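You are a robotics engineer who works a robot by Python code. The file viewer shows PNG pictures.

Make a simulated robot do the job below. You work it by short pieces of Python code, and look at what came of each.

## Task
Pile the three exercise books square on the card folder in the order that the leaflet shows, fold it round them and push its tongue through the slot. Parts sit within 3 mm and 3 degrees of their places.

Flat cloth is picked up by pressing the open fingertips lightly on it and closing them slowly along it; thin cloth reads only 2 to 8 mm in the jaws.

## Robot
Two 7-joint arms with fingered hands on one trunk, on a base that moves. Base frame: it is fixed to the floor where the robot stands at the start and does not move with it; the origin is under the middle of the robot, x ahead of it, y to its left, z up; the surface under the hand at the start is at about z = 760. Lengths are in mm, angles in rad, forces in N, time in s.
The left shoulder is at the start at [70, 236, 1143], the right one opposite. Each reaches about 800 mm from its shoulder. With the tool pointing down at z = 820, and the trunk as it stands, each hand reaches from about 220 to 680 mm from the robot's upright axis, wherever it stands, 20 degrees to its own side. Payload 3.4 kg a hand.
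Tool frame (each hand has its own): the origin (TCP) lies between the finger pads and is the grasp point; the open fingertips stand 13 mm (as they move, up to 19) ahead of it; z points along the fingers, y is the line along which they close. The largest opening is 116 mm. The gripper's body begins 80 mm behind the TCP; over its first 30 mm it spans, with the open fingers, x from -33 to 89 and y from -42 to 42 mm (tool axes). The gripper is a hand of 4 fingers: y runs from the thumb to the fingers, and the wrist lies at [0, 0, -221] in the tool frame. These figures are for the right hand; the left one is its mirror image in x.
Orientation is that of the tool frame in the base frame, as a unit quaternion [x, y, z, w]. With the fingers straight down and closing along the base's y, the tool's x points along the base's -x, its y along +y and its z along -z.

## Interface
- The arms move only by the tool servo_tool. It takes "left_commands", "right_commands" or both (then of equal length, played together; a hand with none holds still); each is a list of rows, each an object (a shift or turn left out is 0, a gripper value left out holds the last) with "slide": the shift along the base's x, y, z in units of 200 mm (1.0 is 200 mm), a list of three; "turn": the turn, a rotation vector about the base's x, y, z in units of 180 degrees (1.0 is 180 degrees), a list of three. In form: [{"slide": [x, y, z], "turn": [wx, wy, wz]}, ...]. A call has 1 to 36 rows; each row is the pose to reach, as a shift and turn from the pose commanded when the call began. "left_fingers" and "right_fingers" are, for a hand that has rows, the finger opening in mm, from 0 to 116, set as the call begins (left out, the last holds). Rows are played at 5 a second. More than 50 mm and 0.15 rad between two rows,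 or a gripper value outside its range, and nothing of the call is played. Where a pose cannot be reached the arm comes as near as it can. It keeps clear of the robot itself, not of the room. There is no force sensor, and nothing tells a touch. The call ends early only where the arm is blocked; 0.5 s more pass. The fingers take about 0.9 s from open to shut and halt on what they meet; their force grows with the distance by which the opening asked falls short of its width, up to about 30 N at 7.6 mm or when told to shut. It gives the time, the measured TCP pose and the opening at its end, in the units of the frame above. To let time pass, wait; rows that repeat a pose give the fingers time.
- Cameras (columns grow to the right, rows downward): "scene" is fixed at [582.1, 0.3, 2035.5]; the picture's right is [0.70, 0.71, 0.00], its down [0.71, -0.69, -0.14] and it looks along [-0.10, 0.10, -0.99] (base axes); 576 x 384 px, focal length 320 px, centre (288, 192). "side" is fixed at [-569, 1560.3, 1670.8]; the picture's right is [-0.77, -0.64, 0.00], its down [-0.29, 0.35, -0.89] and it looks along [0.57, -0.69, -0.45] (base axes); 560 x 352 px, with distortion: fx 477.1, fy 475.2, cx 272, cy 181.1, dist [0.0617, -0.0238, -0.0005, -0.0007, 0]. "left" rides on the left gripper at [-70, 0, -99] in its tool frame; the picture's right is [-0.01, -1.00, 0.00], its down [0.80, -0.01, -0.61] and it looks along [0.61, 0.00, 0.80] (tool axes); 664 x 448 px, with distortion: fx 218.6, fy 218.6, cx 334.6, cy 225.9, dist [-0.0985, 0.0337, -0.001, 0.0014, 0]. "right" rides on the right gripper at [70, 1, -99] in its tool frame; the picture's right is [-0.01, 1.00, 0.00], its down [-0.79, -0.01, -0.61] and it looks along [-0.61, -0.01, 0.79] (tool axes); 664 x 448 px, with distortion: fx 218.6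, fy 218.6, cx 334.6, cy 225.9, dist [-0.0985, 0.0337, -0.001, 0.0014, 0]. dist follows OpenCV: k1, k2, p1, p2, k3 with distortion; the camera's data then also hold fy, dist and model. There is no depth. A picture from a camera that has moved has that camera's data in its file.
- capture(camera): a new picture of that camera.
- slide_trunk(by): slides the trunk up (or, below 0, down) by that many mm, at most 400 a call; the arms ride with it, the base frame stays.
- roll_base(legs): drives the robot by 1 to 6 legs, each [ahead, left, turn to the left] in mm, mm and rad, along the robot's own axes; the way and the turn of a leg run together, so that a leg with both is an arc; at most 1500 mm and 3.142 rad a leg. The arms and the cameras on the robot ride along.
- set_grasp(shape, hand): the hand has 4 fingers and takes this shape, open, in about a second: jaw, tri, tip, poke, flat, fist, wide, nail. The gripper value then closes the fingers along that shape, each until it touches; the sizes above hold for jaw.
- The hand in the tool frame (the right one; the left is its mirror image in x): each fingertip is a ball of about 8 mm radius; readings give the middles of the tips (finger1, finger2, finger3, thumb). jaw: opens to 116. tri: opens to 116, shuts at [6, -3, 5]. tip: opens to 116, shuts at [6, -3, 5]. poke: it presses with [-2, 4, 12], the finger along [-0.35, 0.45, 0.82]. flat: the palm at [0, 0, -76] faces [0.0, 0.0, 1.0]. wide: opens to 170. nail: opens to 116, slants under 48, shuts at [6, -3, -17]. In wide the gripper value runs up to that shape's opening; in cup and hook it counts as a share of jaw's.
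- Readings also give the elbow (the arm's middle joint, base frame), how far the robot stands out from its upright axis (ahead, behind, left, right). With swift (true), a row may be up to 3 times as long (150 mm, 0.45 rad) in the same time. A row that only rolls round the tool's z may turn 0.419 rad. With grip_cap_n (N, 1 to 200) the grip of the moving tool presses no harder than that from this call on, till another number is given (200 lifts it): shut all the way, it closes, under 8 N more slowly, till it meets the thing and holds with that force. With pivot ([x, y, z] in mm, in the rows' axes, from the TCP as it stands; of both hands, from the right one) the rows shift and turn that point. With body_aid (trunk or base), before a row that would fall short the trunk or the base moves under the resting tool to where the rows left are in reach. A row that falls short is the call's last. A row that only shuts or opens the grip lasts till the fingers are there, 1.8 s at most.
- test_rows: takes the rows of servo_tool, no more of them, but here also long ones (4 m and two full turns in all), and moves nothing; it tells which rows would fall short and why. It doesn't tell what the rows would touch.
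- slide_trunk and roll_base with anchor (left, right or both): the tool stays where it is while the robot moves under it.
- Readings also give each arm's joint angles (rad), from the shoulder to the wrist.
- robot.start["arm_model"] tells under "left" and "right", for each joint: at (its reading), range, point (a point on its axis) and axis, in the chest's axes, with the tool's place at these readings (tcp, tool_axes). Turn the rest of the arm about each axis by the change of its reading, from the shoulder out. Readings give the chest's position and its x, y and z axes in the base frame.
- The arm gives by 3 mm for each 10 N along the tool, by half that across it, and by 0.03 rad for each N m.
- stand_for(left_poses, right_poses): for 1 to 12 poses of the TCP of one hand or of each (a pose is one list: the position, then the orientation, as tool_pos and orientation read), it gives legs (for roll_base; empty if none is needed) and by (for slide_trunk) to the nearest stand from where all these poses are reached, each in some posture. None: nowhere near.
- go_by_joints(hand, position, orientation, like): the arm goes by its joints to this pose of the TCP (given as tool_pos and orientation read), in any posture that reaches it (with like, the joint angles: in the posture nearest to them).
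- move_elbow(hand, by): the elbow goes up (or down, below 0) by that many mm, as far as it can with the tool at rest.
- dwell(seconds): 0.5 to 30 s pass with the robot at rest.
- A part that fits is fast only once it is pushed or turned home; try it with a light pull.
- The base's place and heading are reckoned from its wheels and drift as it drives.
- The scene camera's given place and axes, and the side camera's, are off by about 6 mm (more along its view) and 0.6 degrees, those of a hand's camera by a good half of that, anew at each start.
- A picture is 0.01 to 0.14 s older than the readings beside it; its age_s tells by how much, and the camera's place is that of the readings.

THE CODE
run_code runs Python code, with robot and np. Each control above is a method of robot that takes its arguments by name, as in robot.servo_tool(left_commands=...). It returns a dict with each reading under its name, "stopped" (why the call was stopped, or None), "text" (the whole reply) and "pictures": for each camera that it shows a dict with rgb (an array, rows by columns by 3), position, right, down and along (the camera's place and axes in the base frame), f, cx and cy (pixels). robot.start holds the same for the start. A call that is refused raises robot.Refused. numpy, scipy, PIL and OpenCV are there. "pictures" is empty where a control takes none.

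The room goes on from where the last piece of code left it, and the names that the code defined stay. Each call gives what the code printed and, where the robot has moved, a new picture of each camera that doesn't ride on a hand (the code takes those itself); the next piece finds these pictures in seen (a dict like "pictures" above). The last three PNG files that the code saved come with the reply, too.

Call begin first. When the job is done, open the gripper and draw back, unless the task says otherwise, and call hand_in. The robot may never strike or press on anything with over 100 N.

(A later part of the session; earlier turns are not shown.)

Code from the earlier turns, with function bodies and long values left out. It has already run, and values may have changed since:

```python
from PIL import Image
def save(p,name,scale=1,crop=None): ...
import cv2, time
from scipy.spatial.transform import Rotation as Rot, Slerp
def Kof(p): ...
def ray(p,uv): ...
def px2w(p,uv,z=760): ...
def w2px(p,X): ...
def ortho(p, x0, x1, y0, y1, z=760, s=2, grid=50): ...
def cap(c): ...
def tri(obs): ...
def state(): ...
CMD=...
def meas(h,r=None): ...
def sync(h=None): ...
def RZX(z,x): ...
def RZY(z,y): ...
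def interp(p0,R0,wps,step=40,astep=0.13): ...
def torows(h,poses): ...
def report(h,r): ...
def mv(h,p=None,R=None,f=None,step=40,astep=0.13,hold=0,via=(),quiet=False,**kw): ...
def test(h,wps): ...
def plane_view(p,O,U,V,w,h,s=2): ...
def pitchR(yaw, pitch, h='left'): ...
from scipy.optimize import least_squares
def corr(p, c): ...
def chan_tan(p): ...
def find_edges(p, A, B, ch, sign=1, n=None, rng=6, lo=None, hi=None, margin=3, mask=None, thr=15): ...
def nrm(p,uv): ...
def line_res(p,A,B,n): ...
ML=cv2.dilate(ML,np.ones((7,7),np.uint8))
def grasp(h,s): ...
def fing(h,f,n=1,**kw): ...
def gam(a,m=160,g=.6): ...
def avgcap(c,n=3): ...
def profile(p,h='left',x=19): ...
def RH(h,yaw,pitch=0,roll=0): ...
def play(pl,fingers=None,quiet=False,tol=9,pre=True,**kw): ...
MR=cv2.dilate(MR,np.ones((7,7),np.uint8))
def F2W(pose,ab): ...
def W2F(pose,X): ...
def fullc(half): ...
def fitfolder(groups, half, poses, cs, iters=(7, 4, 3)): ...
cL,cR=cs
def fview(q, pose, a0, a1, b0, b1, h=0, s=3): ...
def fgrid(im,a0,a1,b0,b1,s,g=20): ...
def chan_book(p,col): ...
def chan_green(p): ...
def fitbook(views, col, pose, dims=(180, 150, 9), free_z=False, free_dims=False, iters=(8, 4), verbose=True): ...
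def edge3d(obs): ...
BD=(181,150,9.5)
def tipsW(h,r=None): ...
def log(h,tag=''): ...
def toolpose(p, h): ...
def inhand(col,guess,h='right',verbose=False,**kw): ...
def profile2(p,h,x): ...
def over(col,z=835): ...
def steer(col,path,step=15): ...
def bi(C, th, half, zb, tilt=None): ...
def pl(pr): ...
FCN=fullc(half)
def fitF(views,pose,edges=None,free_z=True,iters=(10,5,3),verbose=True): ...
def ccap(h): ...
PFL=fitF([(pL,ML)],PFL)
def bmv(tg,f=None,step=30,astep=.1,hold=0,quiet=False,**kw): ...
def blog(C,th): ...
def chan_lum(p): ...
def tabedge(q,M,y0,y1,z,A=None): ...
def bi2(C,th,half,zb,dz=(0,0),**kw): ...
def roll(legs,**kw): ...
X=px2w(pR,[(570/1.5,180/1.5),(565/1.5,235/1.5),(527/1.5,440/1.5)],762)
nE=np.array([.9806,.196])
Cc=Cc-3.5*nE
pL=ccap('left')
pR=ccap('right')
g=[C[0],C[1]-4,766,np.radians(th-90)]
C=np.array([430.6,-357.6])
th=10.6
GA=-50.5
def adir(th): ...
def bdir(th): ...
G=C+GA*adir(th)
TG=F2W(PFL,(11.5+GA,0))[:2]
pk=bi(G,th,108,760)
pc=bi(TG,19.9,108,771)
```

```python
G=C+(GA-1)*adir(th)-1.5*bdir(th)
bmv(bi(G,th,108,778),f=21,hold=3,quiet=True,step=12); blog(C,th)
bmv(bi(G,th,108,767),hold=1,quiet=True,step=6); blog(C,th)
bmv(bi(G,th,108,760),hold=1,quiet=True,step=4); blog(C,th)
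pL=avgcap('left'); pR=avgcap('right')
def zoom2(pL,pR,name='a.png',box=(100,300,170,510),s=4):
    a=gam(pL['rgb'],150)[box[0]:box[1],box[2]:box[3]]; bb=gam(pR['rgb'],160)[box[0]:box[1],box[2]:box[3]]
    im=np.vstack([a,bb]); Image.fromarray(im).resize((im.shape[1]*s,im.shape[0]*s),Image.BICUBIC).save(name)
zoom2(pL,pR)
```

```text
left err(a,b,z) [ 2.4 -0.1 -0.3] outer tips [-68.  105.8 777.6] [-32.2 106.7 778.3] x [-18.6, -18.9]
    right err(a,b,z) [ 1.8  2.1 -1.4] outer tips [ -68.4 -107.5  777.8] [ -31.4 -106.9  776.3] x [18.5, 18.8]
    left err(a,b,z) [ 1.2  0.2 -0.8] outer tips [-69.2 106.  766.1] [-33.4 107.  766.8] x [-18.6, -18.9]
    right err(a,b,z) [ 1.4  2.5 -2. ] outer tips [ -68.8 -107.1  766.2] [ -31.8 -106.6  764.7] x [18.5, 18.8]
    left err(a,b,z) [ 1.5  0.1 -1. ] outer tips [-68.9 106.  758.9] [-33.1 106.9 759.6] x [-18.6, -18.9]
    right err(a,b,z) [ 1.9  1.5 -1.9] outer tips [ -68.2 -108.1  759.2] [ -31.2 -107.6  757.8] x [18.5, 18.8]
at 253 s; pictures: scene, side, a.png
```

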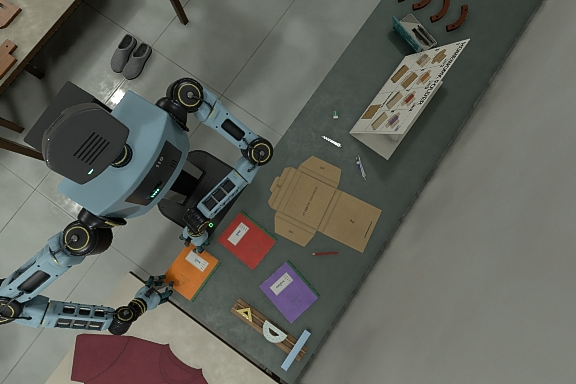

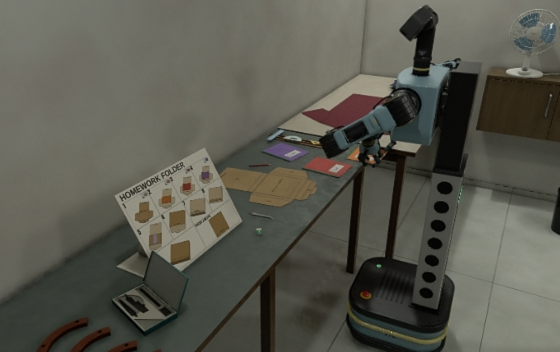

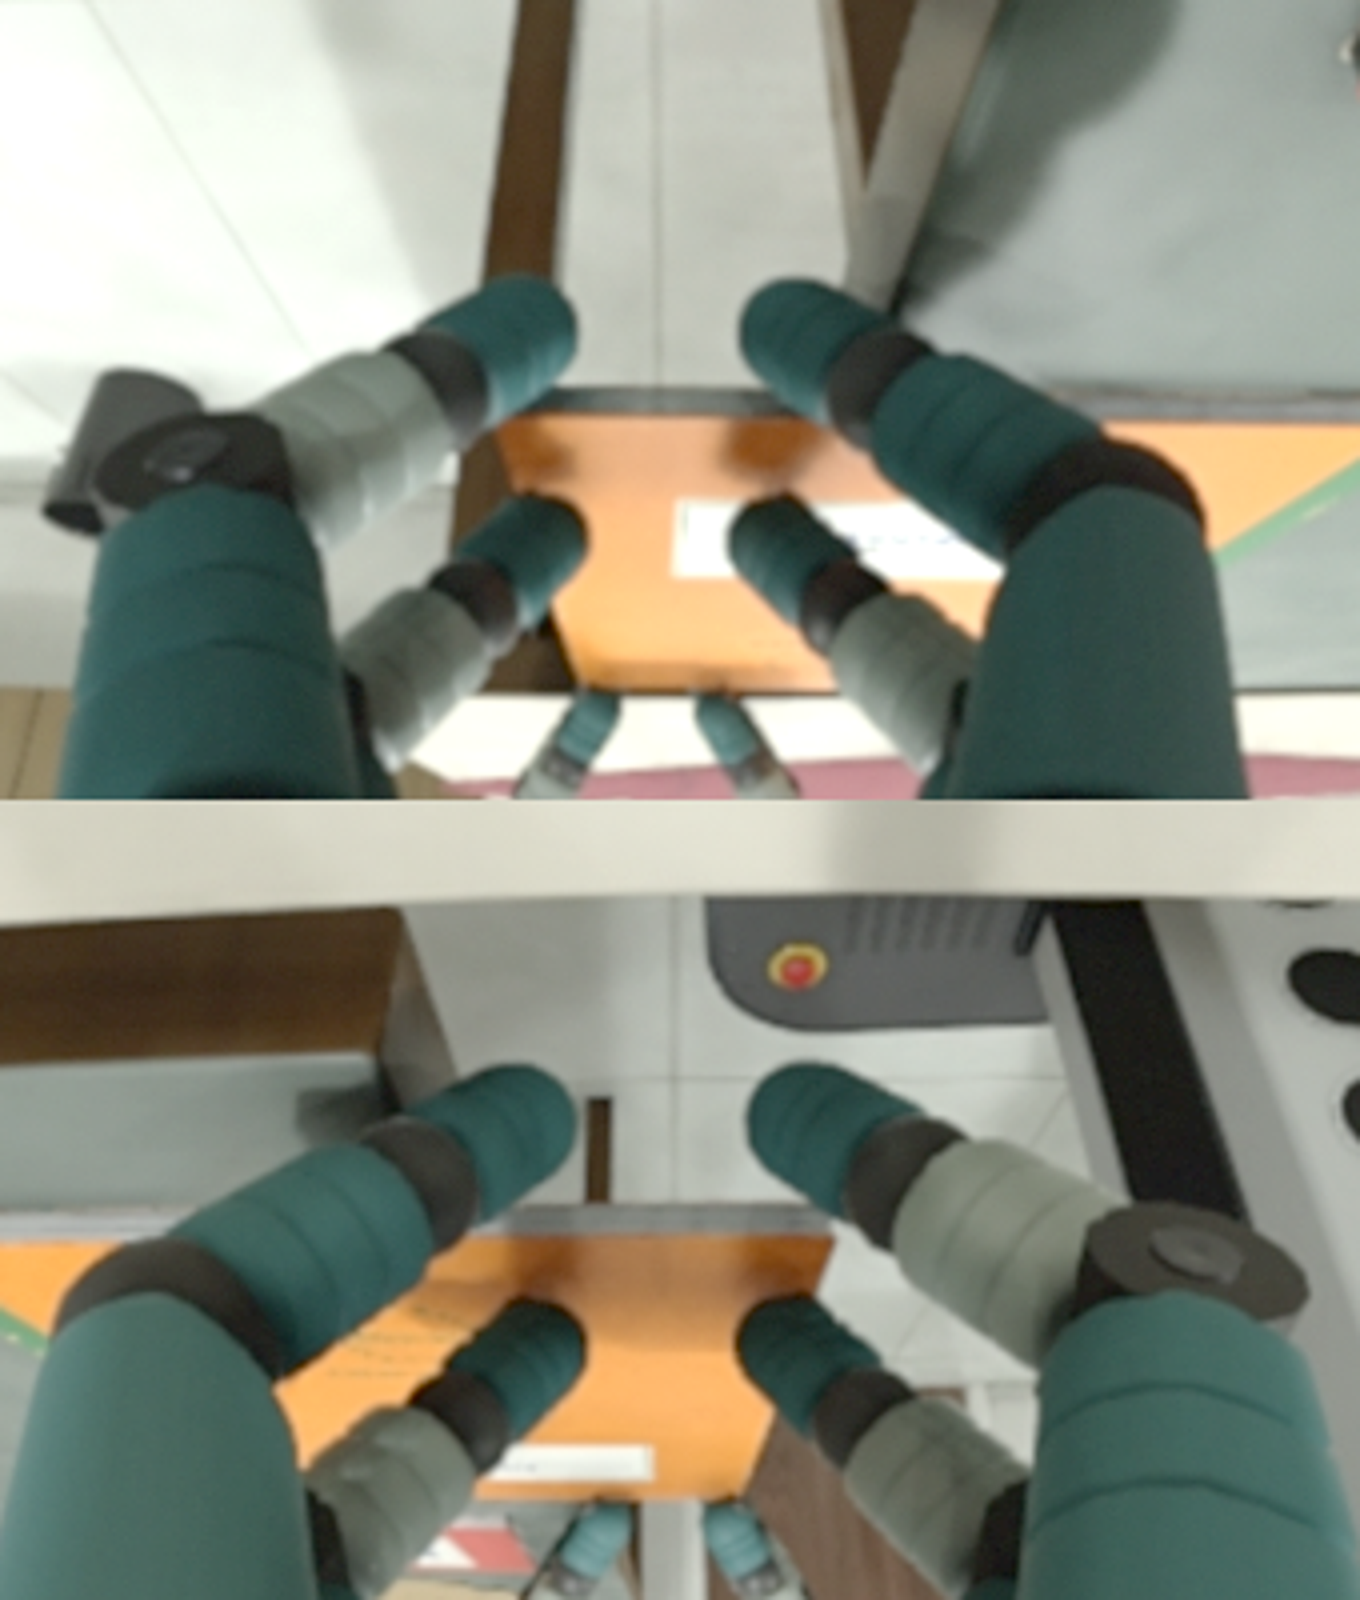

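```python
G=C+(GA-1)*adir(th)-1.0*bdir(th)
for hf in (101,98,95):
    bmv(bi2(G,th,hf,761.5,(0.5,0)),hold=1,quiet=True,step=3,tol=14); print(hf); blog(C,th)
bmv(bi2(G,th,95,777,(2,-2)),hold=1,quiet=True,step=4,tol=14); blog(C,th)
pL=avgcap('left'); pR=avgcap('right'); zoom2(pL,pR,box=(120,290,110,560),s=3)
```

```text
101
    left err(a,b,z) [ 1.6  0.7 -1.2] outer tips [-68.8 100.  760.7] [-33.  101.  761.4] x [-18.6, -18.9]
    right err(a,b,z) [ 1.7  2.9 -2.5] outer tips [-68.5 -99.2 760.2] [-31.5 -98.7 758.7] x [18.5, 18.8]
98
    left err(a,b,z) [ 0.7  1.7 -0.2] outer tips [-67.9  99.  762.7] [-33.3  98.8 761.8] x [-18.9, -18.9]
    right err(a,b,z) [ 2.1  1.4 -1.4] outer tips [-66.5 -97.5 760.3] [-31.1 -97.1 759.9] x [18.8, 18.8]
95
    left err(a,b,z) [ 2.   4.3 -1. ] outer tips [-67.   98.  760.9] [-30.2  98.3 762. ] x [-18.8, -18.5]
    right err(a,b,z) [ 2.3 -1.3 -0.1] outer tips [-67.3 -97.8 762.1] [-30.2 -96.4 761.5] x [19.0, 18.3]
    left err(a,b,z) [ 2.2  3.4 -1.7] outer tips [-66.8  97.1 777.2] [-31.2  98.6 777.6] x [-18.8, -19.8]
    right err(a,b,z) [ 2.  -1.7 -1. ] outer tips [-69.1 -97.8 773.9] [-32.  -97.4 775. ] x [19.1, 18.3]
at 258 s; pictures: scene, side, a.png
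```

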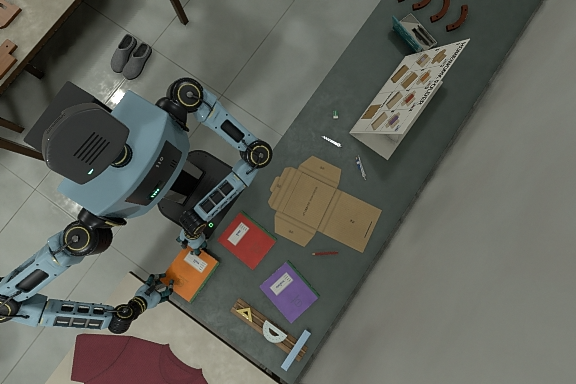

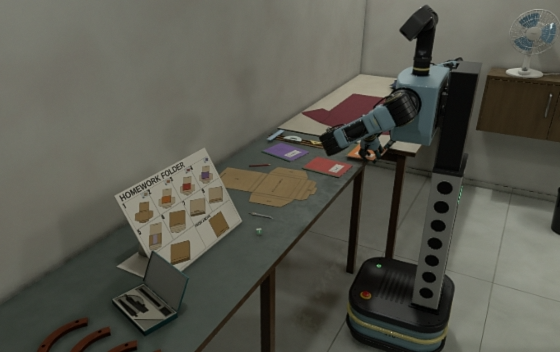

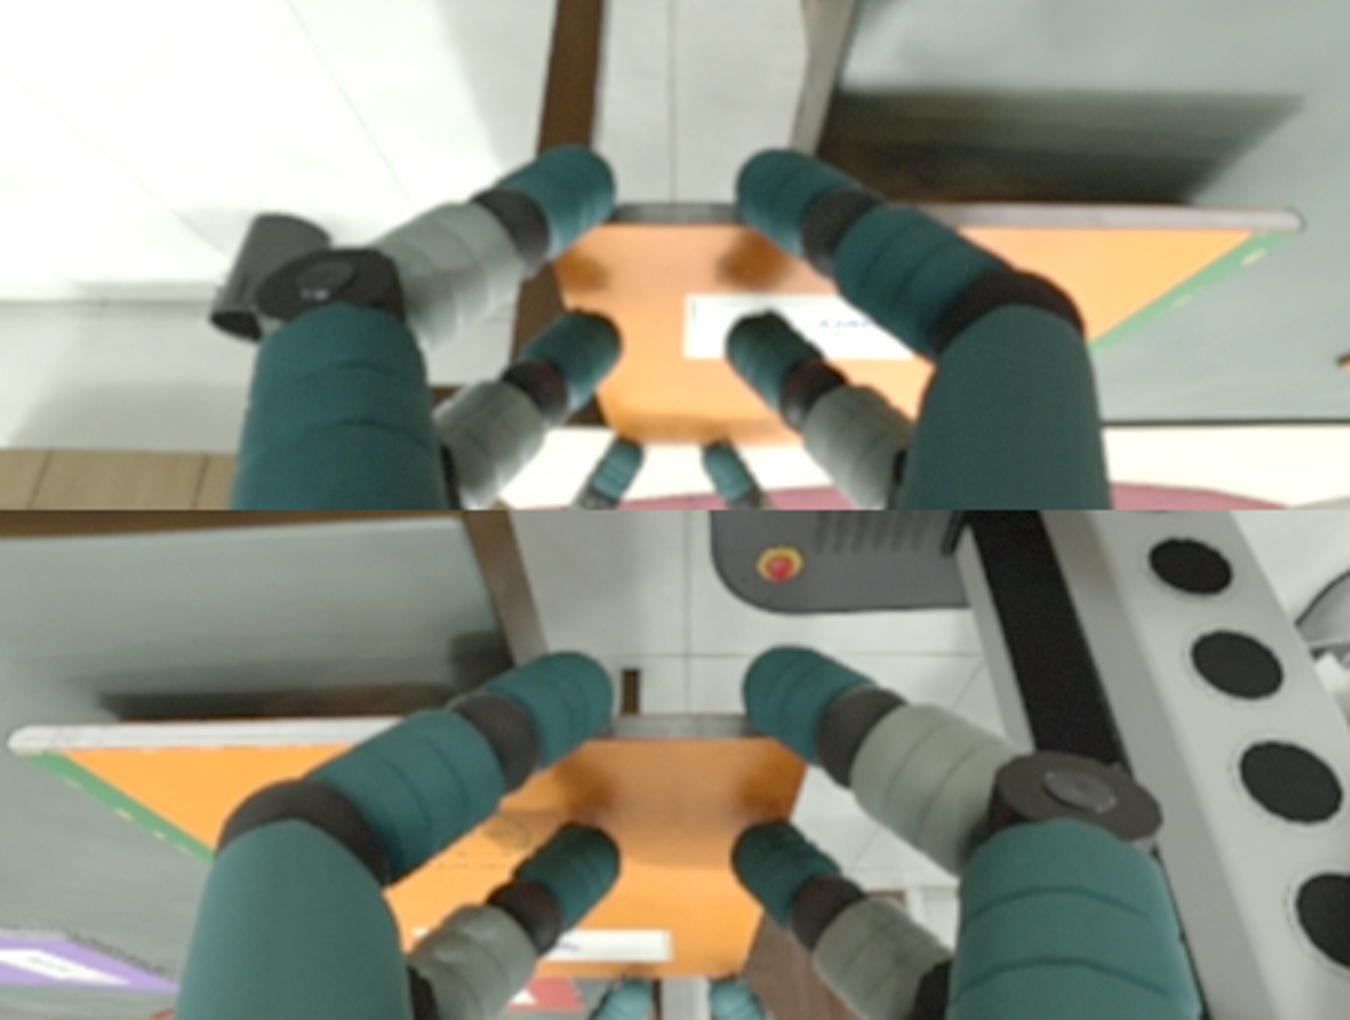

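```python
def give(th):
    e={h:W2F([0,0,0,np.radians(th)],meas(h)[0]-CMD[h][0]) for h in CMD}
    return e['left'][1]-e['right'][1],e
def carry(G0,th0,G1,th1,z,hf,n,dz=(1,-1)):
    for i in range(1,n+1):
        g=G0+(G1-G0)*i/n; t=th0+(th1-th0)*i/n
        bmv(bi2(g,t,hf,z,dz),quiet=True,step=14,astep=.03,tol=14)
        gv,e=give(t); print(g,'give %.1f'%gv,e['left'],e['right'])
        if gv<2.5: raise RuntimeError('squeeze low')
HF=94
bmv(bi2(G,th,HF,795,(1,-1)),quiet=True,step=6,tol=14)
G1=G+np.array([70,20.])
carry(G,th,G1,th,795,HF,1)
carry(G1,th,TG,19.9,795,HF,6)
pL=ccap('left'); pR=ccap('right'); save(pL,'a.png',2); save(pR,'b.png',2)
```

```text
[ 450.2 -348.1] give 6.4 [ 3.8  4.9 -0.3] [ 0.4 -1.4 -1.3]
[ 459.6 -265.6] give 6.6 [ 1.3  4.5 -1. ] [ 0.3 -2.  -1.9]
[ 469.  -183.1] give 5.2 [2.4 4.4 1.9] [ 1.1 -0.9 -2.5]
[ 478.4 -100.6] give 7.3 [3.3 6.2 0.1] [ 3.1 -1.1 -3.2]
[487.8 -18.1] give 8.7 [ 2.6  7.  -0.1] [ 1.2 -1.7 -2.1]
[497.2  64.3] give 7.4 [ 2.2  6.8 -1.2] [ 0.5 -0.6 -0.9]
[506.6 146.8] give 7.8 [ 3.8  6.7 -2.7] [ 2.9 -1.1 -1.8]
at 273 s; pictures: scene, side, a.png, b.png
```

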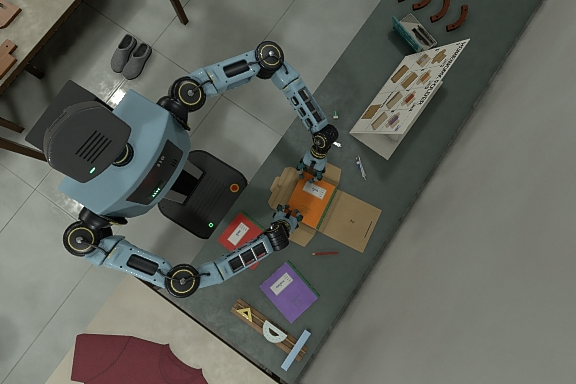

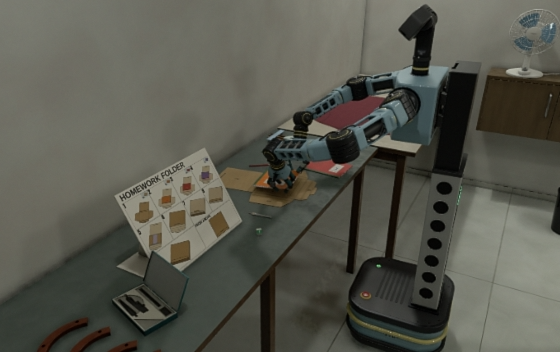

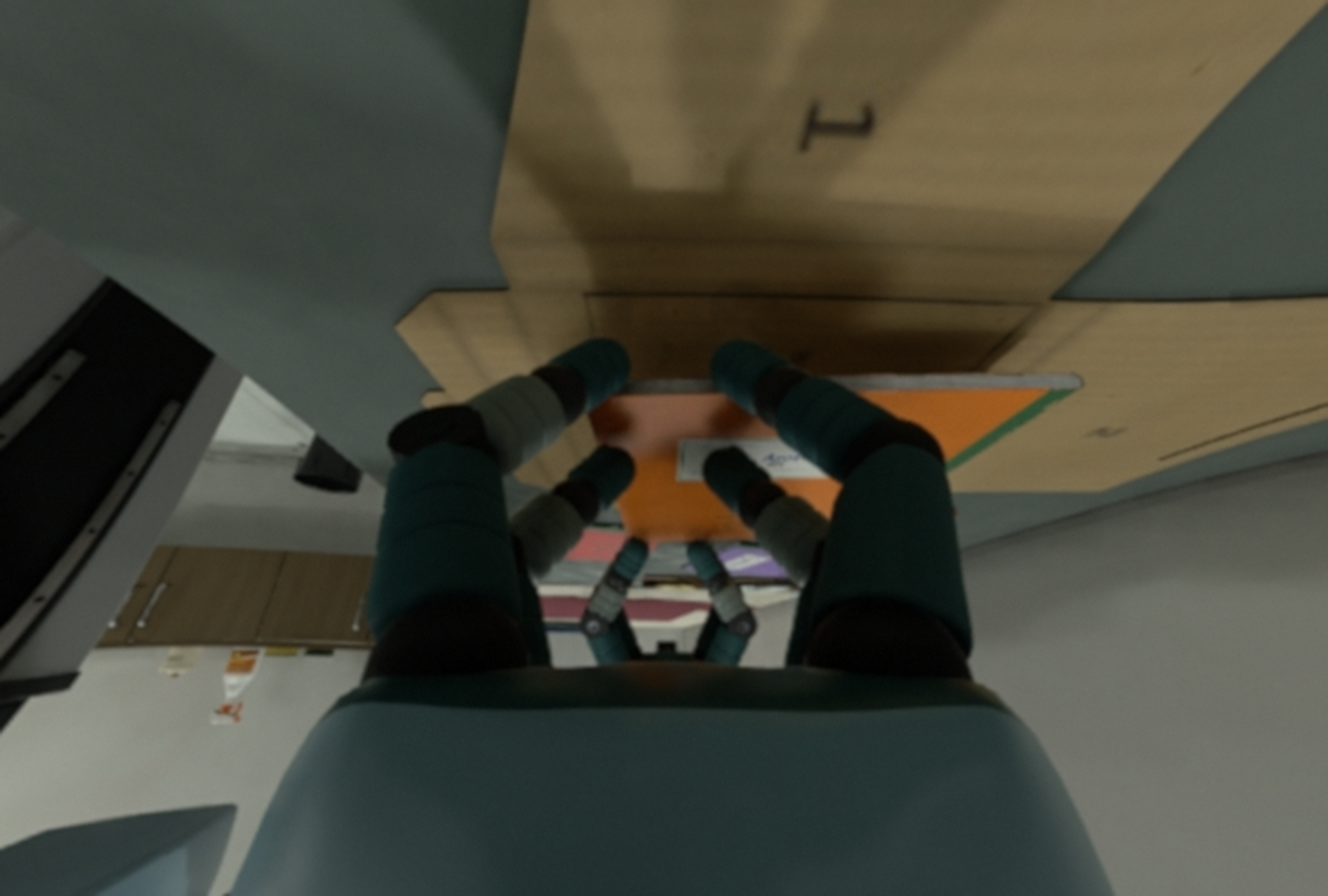

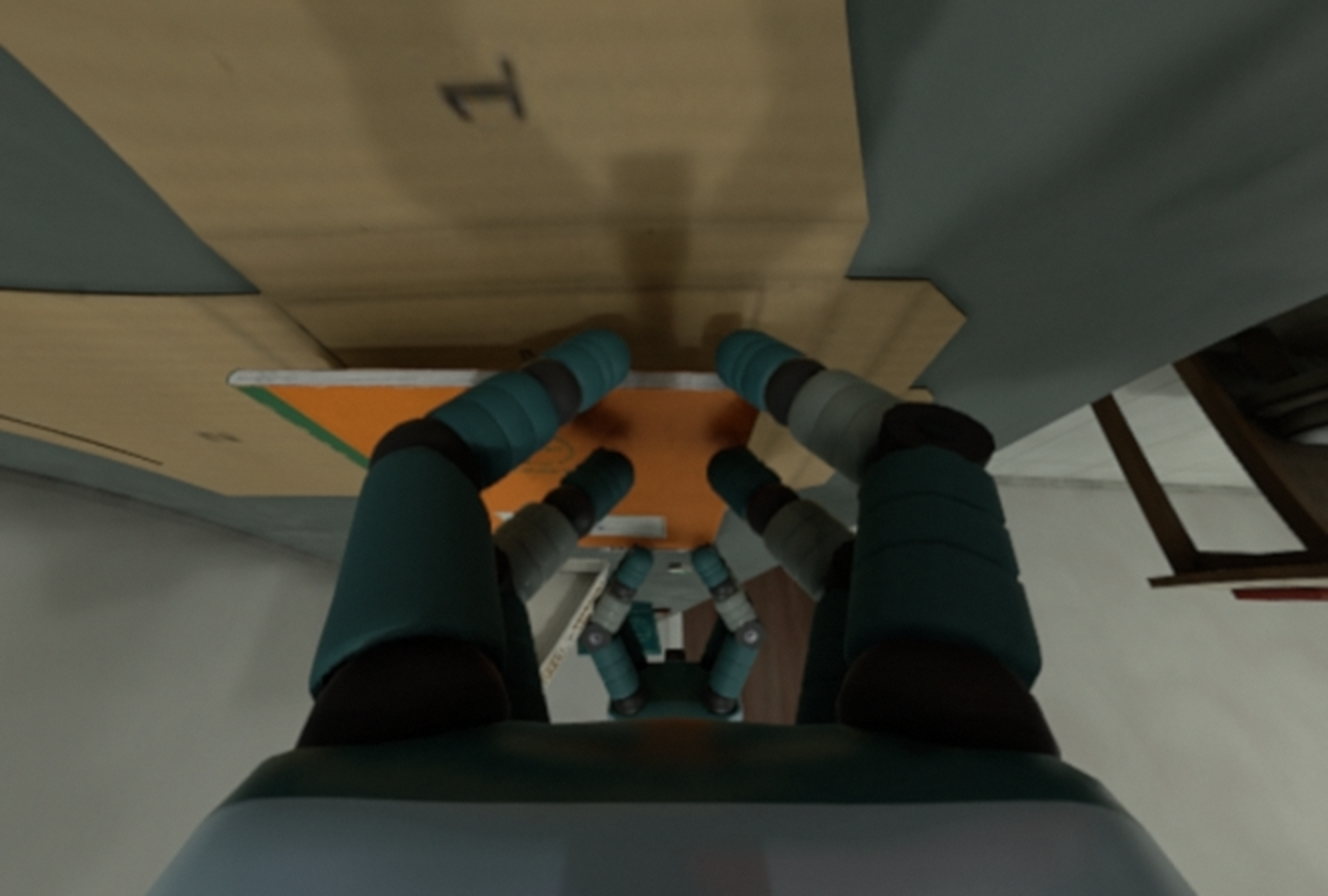

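```python
def polymask(polys,d=5):
    M=np.zeros((448,664),np.uint8)
    for p in polys: cv2.fillPoly(M,[(np.array(p)/2).astype(np.int32)],1)
    return cv2.dilate(M,np.ones((d,d),np.uint8))
ML20=polymask([[(230,896),(365,670),(370,560),(385,425),(470,400),(590,335),(635,345),(635,400),(520,470),(600,440),(640,460),(630,500),(540,580),(550,670),(790,670),(800,580),(705,490),(700,450),(740,440),(840,490),(710,390),(710,340),(760,335),(945,440),(975,670),(1120,896)]])
MR20=polymask([[(150,896),(300,740),(315,660),(370,440),(440,400),(590,325),(635,335),(635,385),(490,490),(600,445),(640,460),(630,500),(530,600),(550,720),(795,720),(815,600),(705,490),(705,450),(750,445),(860,485),(715,385),(712,335),(760,325),(1000,420),(1045,690),(1200,896)]])
def drawov(q,segs,im=None,s=2):
    im=im if im is not None else cv2.resize(gam(q['rgb']),None,fx=s,fy=s,interpolation=cv2.INTER_CUBIC)
    for A,B,col in segs:
        uv=w2px(q,np.array(A)+np.linspace(0,1,25)[:,None]*(np.array(B)-np.array(A)))
        for u in uv:
            if abs(u).max()<2000: cv2.circle(im,(int(round((u[0]+.5)*s-.5)),int(round((u[1]+.5)*s-.5))),1,col,-1)
    return im
def polysegs(P,col): return [(P[i],P[(i+1)%len(P)],col) for i in range(len(P))]
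def bookpoly(b): return F2W(b,[(90.5,65.5),(-90.5,65.5),(-90.5,-75),(90.5,-75)])
def relbook(col,ztop,name='a.png'):
    out={}; ims=[]
    for h,M,ed in(('left',ML20,[0,1,2,3,4,5,6,7]),('right',MR20,[15,16,17,18,19,20,21,22])):
        q=corr(avgcap(h,2),cL if h=='left' else cR)
        pf=PFL.copy(); pf[2]=760 if h=='left' else 763.5
        pf=fitF([(q,M)],pf,edges=ed,iters=(12,6,3))
        g=np.r_[F2W(pf,(11.5,0,ztop)),pf[3]-np.pi/2]
        bb=fitbook([(q,M)],col,g,BD,iters=(14,8,4,3),free_z=True)
        rel=W2F(pf,bb[:3]); out[h]=np.r_[rel,np.degrees(bb[3]+np.pi/2-pf[3])]
        ims.append(drawov(q,polysegs(F2W(pf,FCN),(255,0,0))+polysegs(bookpoly(bb),(0,0,255)))[100:620])
    Image.fromarray(np.vstack(ims)).save(name); print(out); return out
G=TG-3*adir(19.9)-2.5*bdir(19.9); th=19.9
bmv(bi2(G,th,HF,776,(1,-1)),quiet=True,step=6,hold=1,tol=14); blog(F2W(PFL,(11.5,0)),th)
o=relbook('orange',20)
```

```text
left err(a,b,z) [ 1.   6.2 -2. ] outer tips [-71.9  97.4 776.1] [-34.5  98.1 774.9] x [-18.3, -19.3]
    right err(a,b,z) [ 4.6 -1.2 -1.8] outer tips [-66.6 -98.  774.2] [-30.1 -97.4 774.7] x [18.8, 18.0]
folder [544.9 159.1 761. ] 19.87 deg n 40 res 0.15
orange [552.9 160.8 778.1] -67.01 deg [181.  150.    9.5] n [(0, 8), (1, 13), (2, 8), (3, 12)] res 0.44
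folder [543.6 160.2 764.4] 19.92 deg n 38 res 0.11
orange [550.7 155.  783.3] -73.37 deg [181.  150.    9.5] n [(0, 7), (1, 12), (2, 10), (3, 11)] res 0.44
{'left': array([ 8.1, -1.1, 17.1,  3.1]), 'right': array([ 4.8, -7.3, 18.9, -3.3])}
at 274 s; pictures: scene, side, a.png
```

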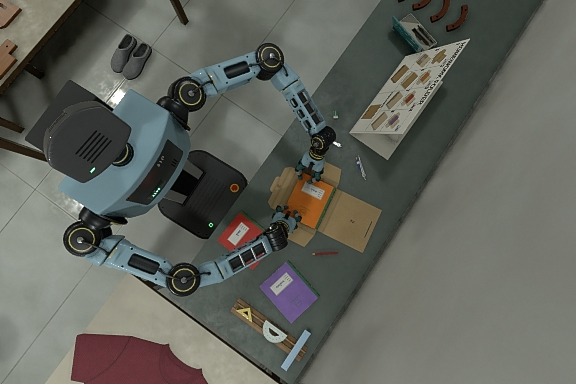

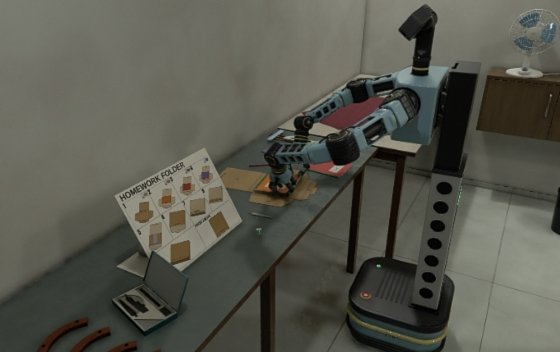

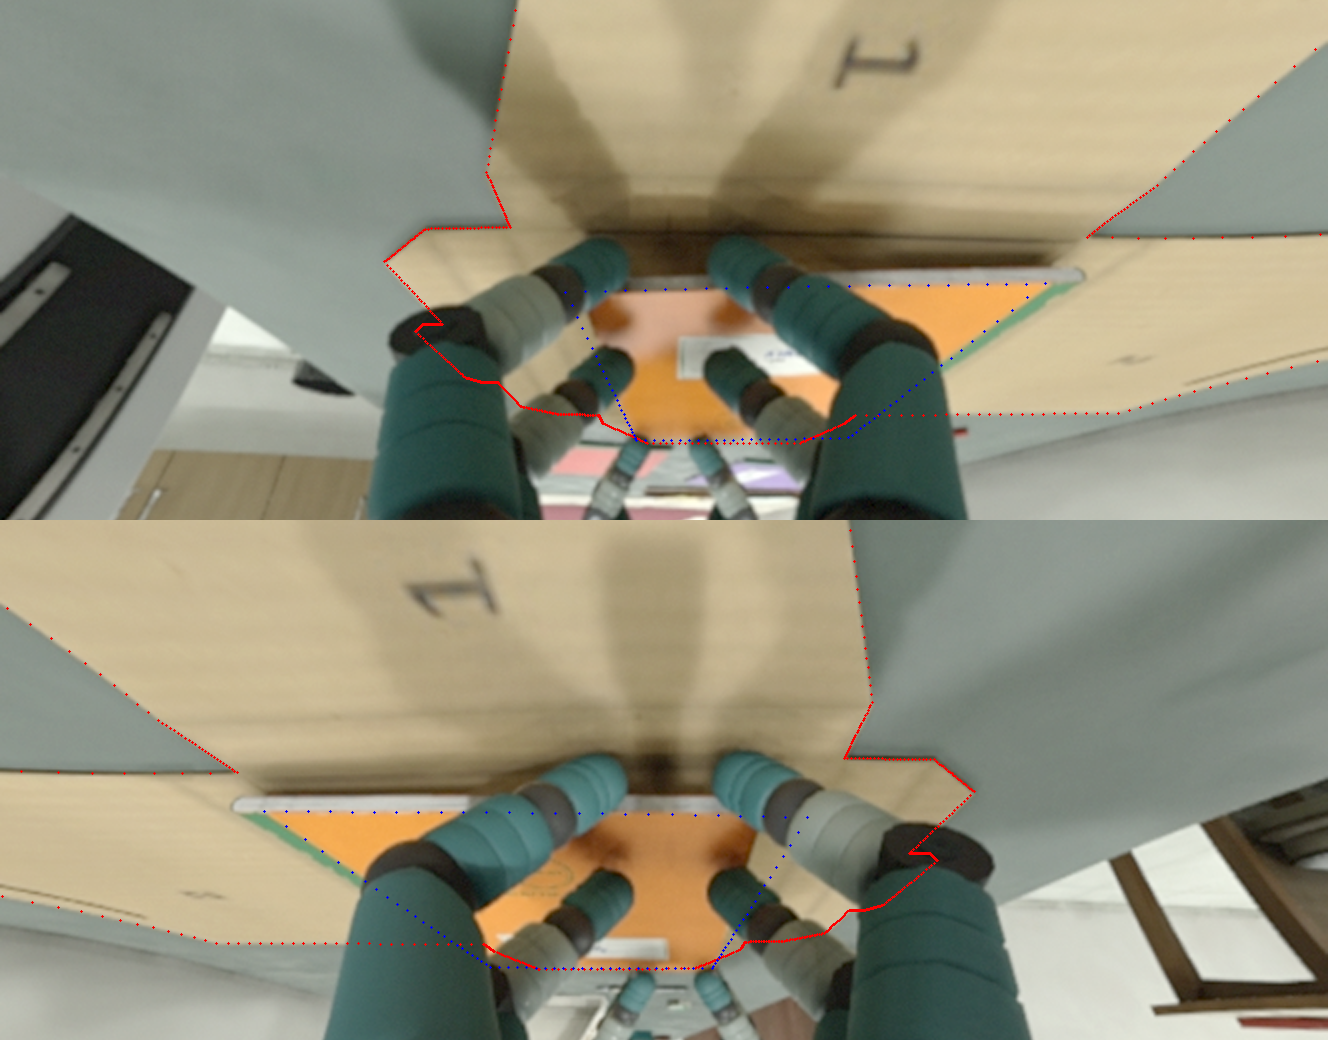

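```python
def chan_book(p,col):
    a=np.asarray(p['rgb']).astype(float); r,g,b=a[...,0],a[...,1],a[...,2]
    return {'orange':r-g,'red':r-g,'purple':b-g}[col]
def toF(q,pf):
    q=dict(q); Rz=Rot.from_euler('z',-pf[3]); q['position']=W2F(pf,q['position'])
    for k in('right','down','along'): q[k]=Rz.apply(q[k])
    return q
def book6(x):
    # x: a,b,ztop,yaw,pitch,roll (deg) in folder frame; spine at +a
    R=Rot.from_euler('zyx',x[3:6],degrees=True)
    return np.array(x[:3])+R.apply([(65.5,-90.5,0),(65.5,90.5,0),(-75,90.5,0),(-75,-90.5,0)])
def fit6(views,col,x,iters=(10,6,4,3),prior=(.02,.02,.02,.05,.05,.05)):
    x=np.array(x,float); x0=x.copy()
    for rng in iters:
        P=book6(x); obs=[]
        for q,M in views:
            ch=chan_book(q,col)
            for i in range(4):
                e=find_edges(q,P[i],P[(i+1)%4],ch,1,rng=rng,mask=M,margin=4,thr=12,n=50)
                if len(e): obs.append((q,i,nrm(q,e)))
        f=lambda x: np.concatenate([line_res(q,book6(x)[i],book6(x)[(i+1)%4],n) for q,i,n in obs]+[(x-x0)*prior])
        so=least_squares(f,x,loss='cauchy',f_scale=.5); x=so.x
    print(col,'a,b,z,yaw,pitch,roll',np.round(x,2).tolist(),[(i,len(n)) for q,i,n in obs],'res %.2f'%np.median(abs(so.fun)))
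    return x
def relbook(col,g,name='a.png',**kw):
    vs=[]
    for h,M,ed in(('left',ML20,[0,1,2,3,4,5,6,7]),('right',MR20,[15,16,17,18,19,20,21,22])):
        q=corr(avgcap(h,2),cL if h=='left' else cR)
        pf=PFL.copy(); pf[2]=760 if h=='left' else 763.5
        pf=fitF([(q,M)],pf,edges=ed,iters=(12,6,3)); vs.append((toF(q,pf),M))
    x=fit6(vs,col,g,**kw)
    Image.fromarray(np.vstack([drawov(q,polysegs(F2W([0,0,0,0],FCN),(255,0,0))+polysegs(book6(x),(0,0,255)))[150:620] for q,M in vs])).save(name)
    return x
xb=relbook('orange',[10,0,18,0,2,0])
```

```text
folder [544.9 159.1 761. ] 19.87 deg n 40 res 0.13
folder [543.6 160.2 764.4] 19.92 deg n 38 res 0.14
orange a,b,z,yaw,pitch,roll [10.01, -0.64, 15.84, 0.83, 2.21, 1.03] [(0, 15), (1, 28), (2, 13), (3, 26), (0, 11), (1, 28), (2, 22), (3, 27)] res 0.21
at 274 s; pictures: a.png
```

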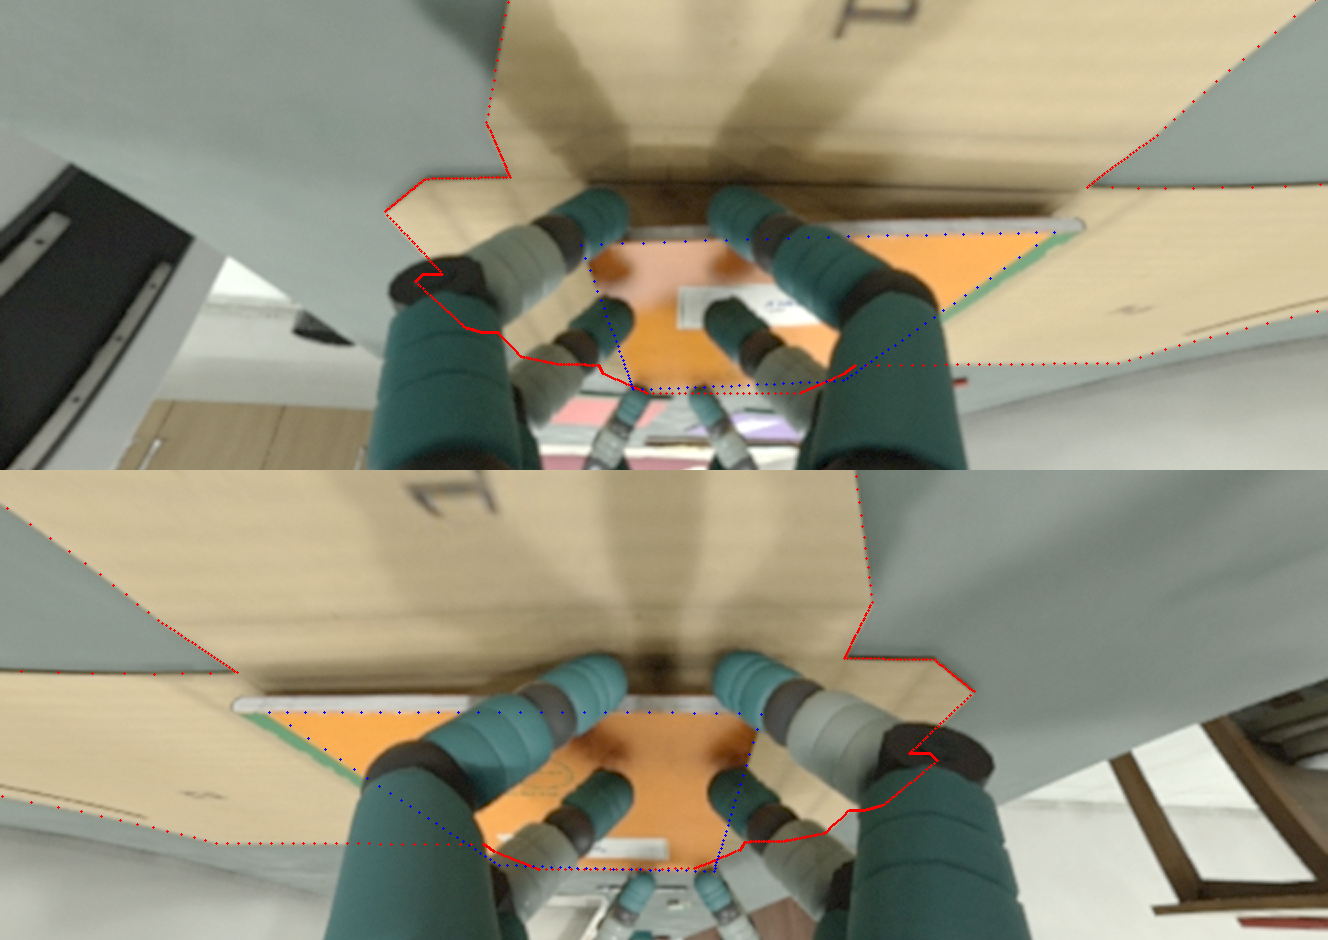

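```python
def correct(G,th,x,ta=11.5,tb=0):
    Cb=G-GA*adir(th); th2=th-x[3]; Cb=Cb+(ta-x[0])*adir(19.9)+(tb-x[1])*bdir(19.9)
    return Cb+GA*adir(th2),th2
G,th=correct(G,th,xb)
bmv(bi2(G,th,HF,771.5,(0,0)),quiet=True,step=3,hold=1,tol=14); blog(F2W(PFL,(11.5,0)),19.9)
xb=relbook('orange',[11,0,11,0,2,0])
```

```text
left err(a,b,z) [1.3 6.1 0.1] outer tips [-68.7  98.8 772.6] [-30.9  98.9 773.1] x [-18.3, -18.3]
    right err(a,b,z) [ 2.6 -1.9 -0.3] outer tips [-69.7 -96.8 771.3] [-32.7 -97.1 771. ] x [18.9, 18.9]
folder [544.3 159.5 761.4] 19.82 deg n 41 res 0.10
folder [543.6 159.3 764. ] 19.96 deg n 37 res 0.11
orange a,b,z,yaw,pitch,roll [11.52, -2.4, 13.64, -0.23, 1.92, -0.21] [(0, 14), (1, 27), (2, 15), (3, 28), (0, 12), (1, 27), (2, 19), (3, 27)] res 0.27
at 275 s; pictures: scene, side, a.png
```

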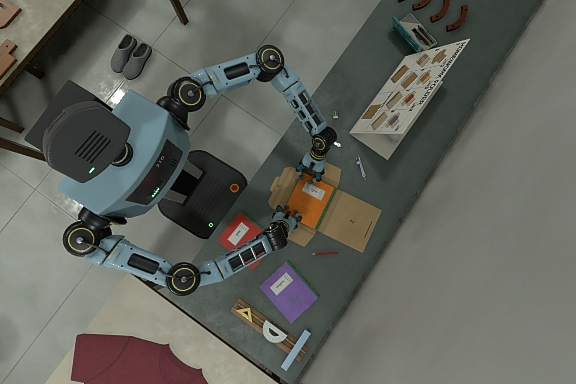

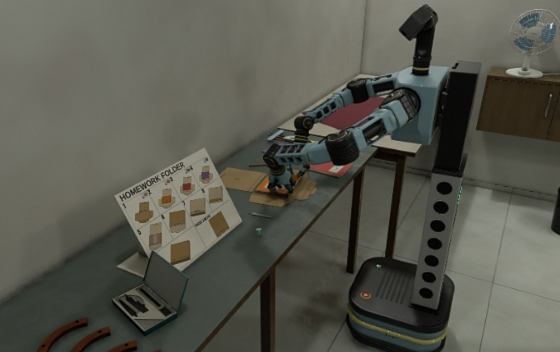

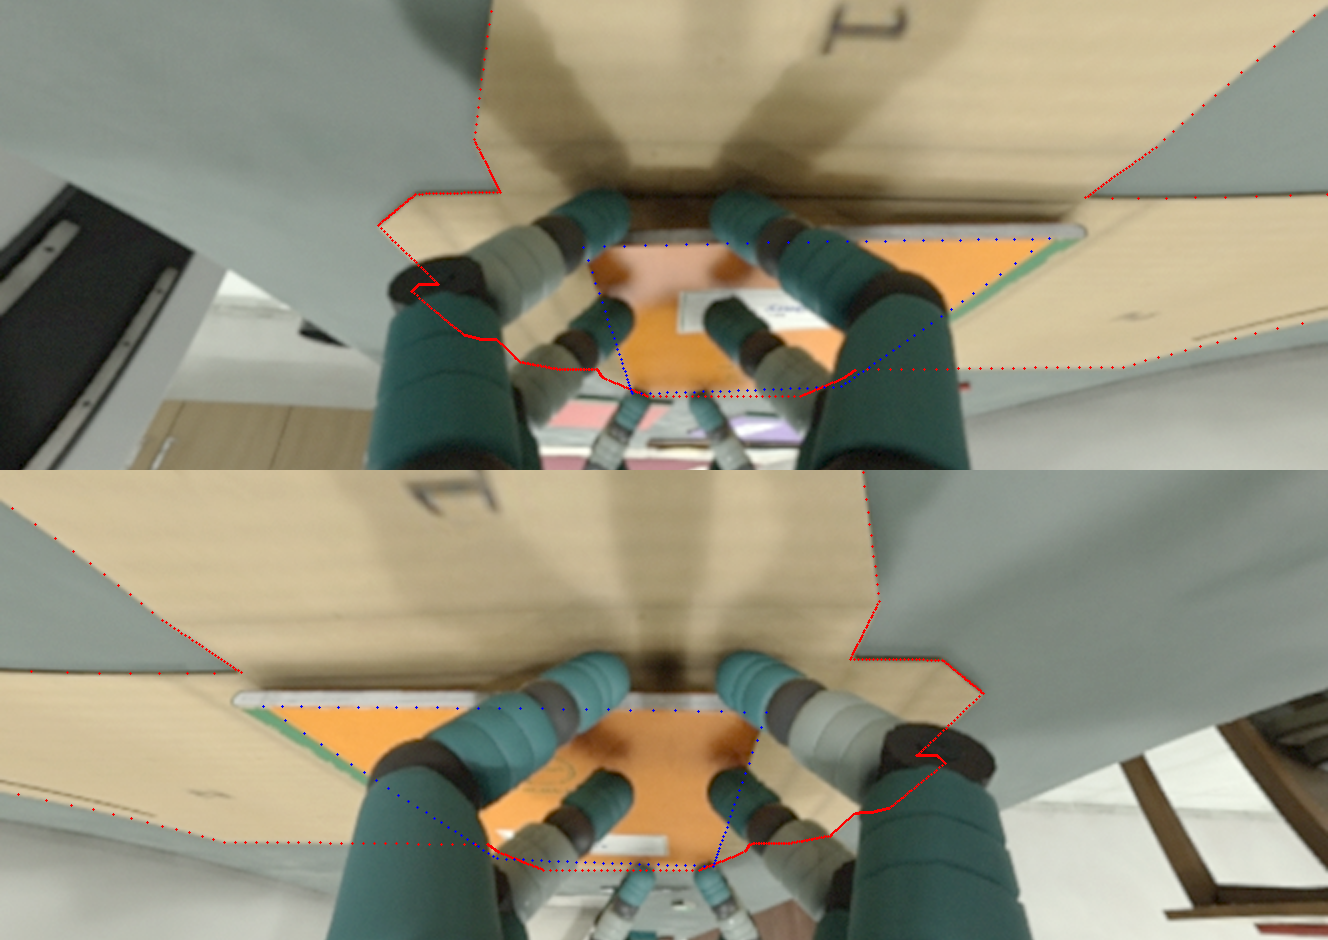

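```python
G=G+1.0*bdir(th)
bmv(bi2(G,th,HF,769,(0,0)),quiet=True,step=3,hold=1,tol=14); blog(F2W(PFL,(11.5,0)),19.9)
bmv(bi2(G,th,100.5,769.5,(0,0)),quiet=True,step=.8,hold=1,tol=14); blog(F2W(PFL,(11.5,0)),19.9)
bmv(bi2(G,th,110,773,(0,0)),quiet=True,step=3,hold=0,tol=14)
bmv(bi2(G,th,115,830),quiet=True,step=20,tol=14)
Cb=F2W(PFL,(11.5,0))
bmv(bi(Cb,19.9,130,880,tilt=5),f=116,hold=3); sync()
def survey(col,z,name='o.png',hands=('left','right')):
    ims=[];res=[]
    for h in hands:
        M=ML if h=='left' else MR
        q=corr(avgcap(h,2),cL if h=='left' else cR)
        pf=PFL.copy(); pf[2]=760 if h=='left' else 763.5
        pf=fitF([(q,M)],pf,iters=(12,6,3)); qf=toF(q,pf)
        x=fit6([(qf,M)],col,[11.5,0,z,0,0,0],prior=(.02,.02,100,.05,100,100)); res.append(x)
        ims.append(fgrid(fview(qf,[0,0,0,0],-100,120,-120,120,h=z,s=3),-100,120,-120,120,3,10))
    Image.fromarray(np.hstack(ims)).save(name); return res
survey('orange',6.5)
```

```text
left err(a,b,z) [1.5 5.4 2.4] outer tips [-68.3 100.2 772.1] [-29.9  98.9 772.4] x [-19.4, -18.2]
    right err(a,b,z) [ 2.5 -1.5  2.4] outer tips [-69.1 -96.1 772.6] [-32.3 -97.3 772.6] x [19.1, 19.6]
    left err(a,b,z) [2.9 0.5 2.1] outer tips [-66.1 100.7 771. ] [-29.  100.5 772.6] x [-19.0, -18.3]
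    right err(a,b,z) [2.4 3.  3. ] outer tips [-69.8 -97.9 773.6] [-32.4 -97.7 773.4] x [19.0, 18.4]
left t=285.2 pos [517.  270.8 885.4] err [ 0.8  2.  -1.2] aerr(deg) [-0.1 -0.4  0.3] w 115.6 J [1.3, 1.01, -1.37, 1.49, -1.64, 1.48, 0.56] stop: None
right t=285.2 pos [593.   63.2 884.3] err [ 0.9  4.1 -2.3] aerr(deg) [0.1 0.4 0.2] w 115.7 J [1.53, -0.34, -1.84, 0.48, -1.29, 1.36, 0.71] stop: None
folder [543.  161.1 760.2] 19.92 deg n 168 res 0.17
orange a,b,z,yaw,pitch,roll [10.98, 0.56, 6.5, -0.79, 0.0, -0.0] [(0, 50), (1, 50), (2, 50), (3, 50)] res 0.13
folder [543.3 162.4 764.1] 19.82 deg n 164 res 0.07
orange a,b,z,yaw,pitch,roll [11.16, -1.96, 6.5, -0.66, -0.0, 0.0] [(0, 50), (1, 50), (2, 50), (3, 50)] res 0.19
at 285 s; pictures: scene, side, o.png
```

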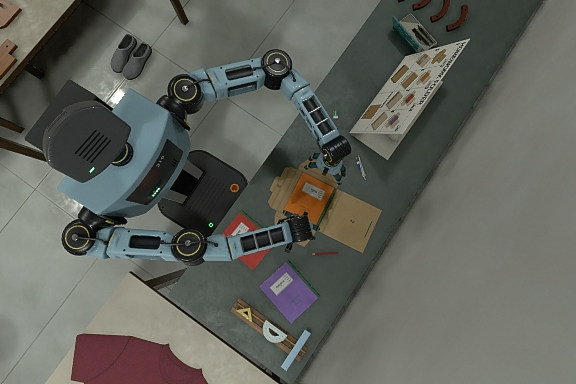

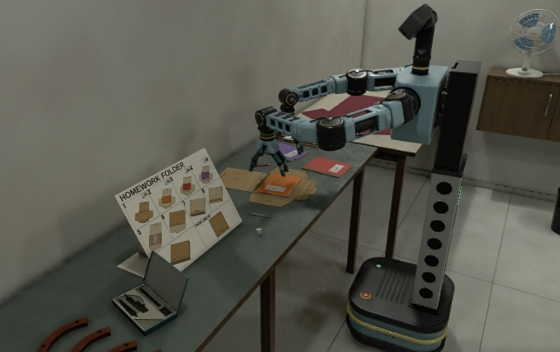

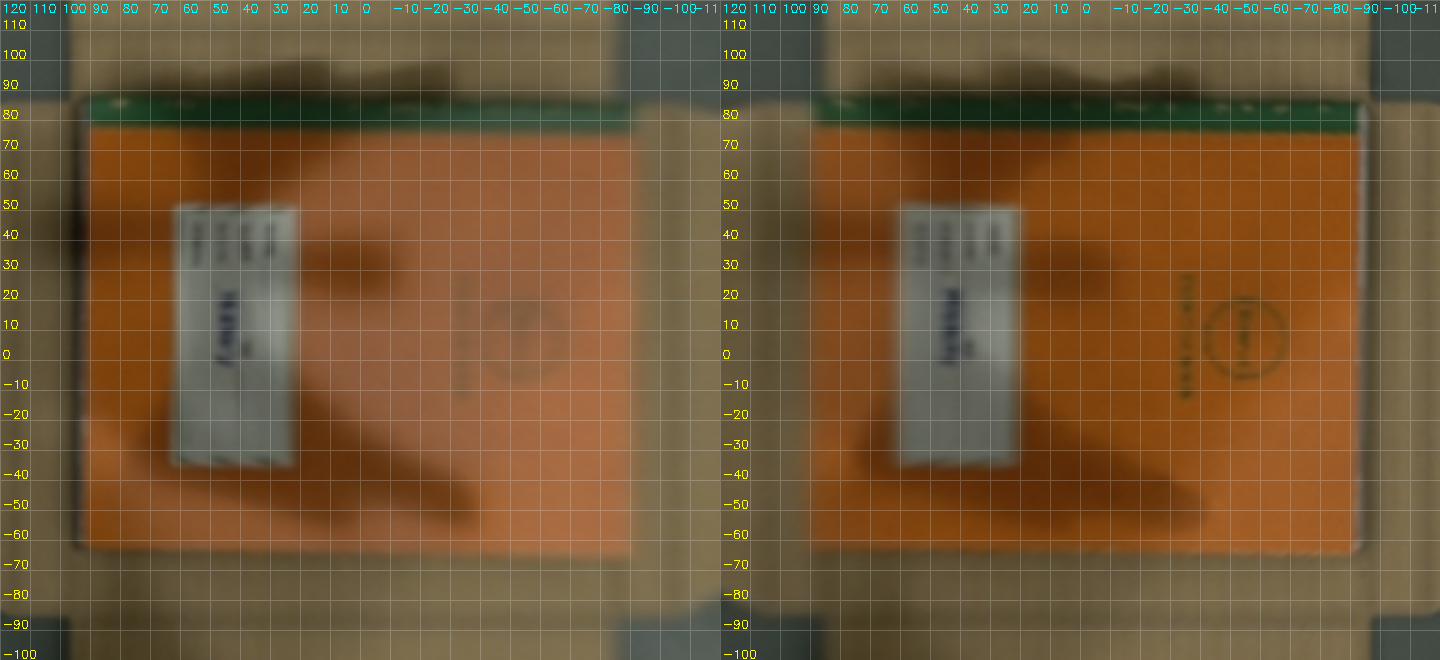

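```python
PFL=np.array([543.2,161.5,760.2,np.radians(19.88)])
mv('left',(430,300,930),RH('left',100,0),quiet=True)
mv('right',(520,-100,880),RH('right',-30),quiet=True); grasp('right','wide')
b,p=over('red'); save(p,'b.png',1.5)
def edgept(y,d): # centre at normal distance d inside the table edge
    return np.array([408.3-(y+340)*0.2+d/0.9806,y])
E=edgept(-230,17); print(E)
test('right',[((505,-215,761),RH('right',7)),((505,-215,761),RH('right',-83)),((E[0],E[1],761),RH('right',-83))])
G=E+GA*adir(11.3); pk=bi(G,11.3,108,760)
test('left',[((400,0,900),pk['left'][1]),pk['left']]); test('right',[((420,-300,850),pk['right'][1]),pk['right']])
```

```text
right wide 167.5 [[19.2, 93.2, -12.1], [-19.6, 92.5, -11.8], [-18.9, -93.5, -12.4], [18.7, -94.2, -12.4]]
red [ 495.9 -121.2  768.3] 7.47 deg [181.  150.    9.5] n [(0, 30), (1, 23), (2, 30), (3, 23)] res 0.28
[ 403.6 -230. ]
every row is in reach
right fingertips at the last pose, as now bent (base frame): [[318.0, -261.0, 770.0], [313.0, -224.0, 770.0], [491.0, -202.0, 772.0], [494.0, -240.0, 772.0]]
every row is in reach
left fingertips at the last pose, as now bent (base frame): [[269.0, -147.0, 761.0], [275.0, -180.0, 778.0], [405.0, -154.0, 779.0], [399.0, -123.0, 761.0]]
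every row is in reach
right fingertips at the last pose, as now bent (base frame): [[290.0, -371.0, 773.0], [283.0, -338.0, 791.0], [458.0, -304.0, 792.0], [464.0, -337.0, 774.0]]
at 292 s; pictures: scene, side, b.png
```

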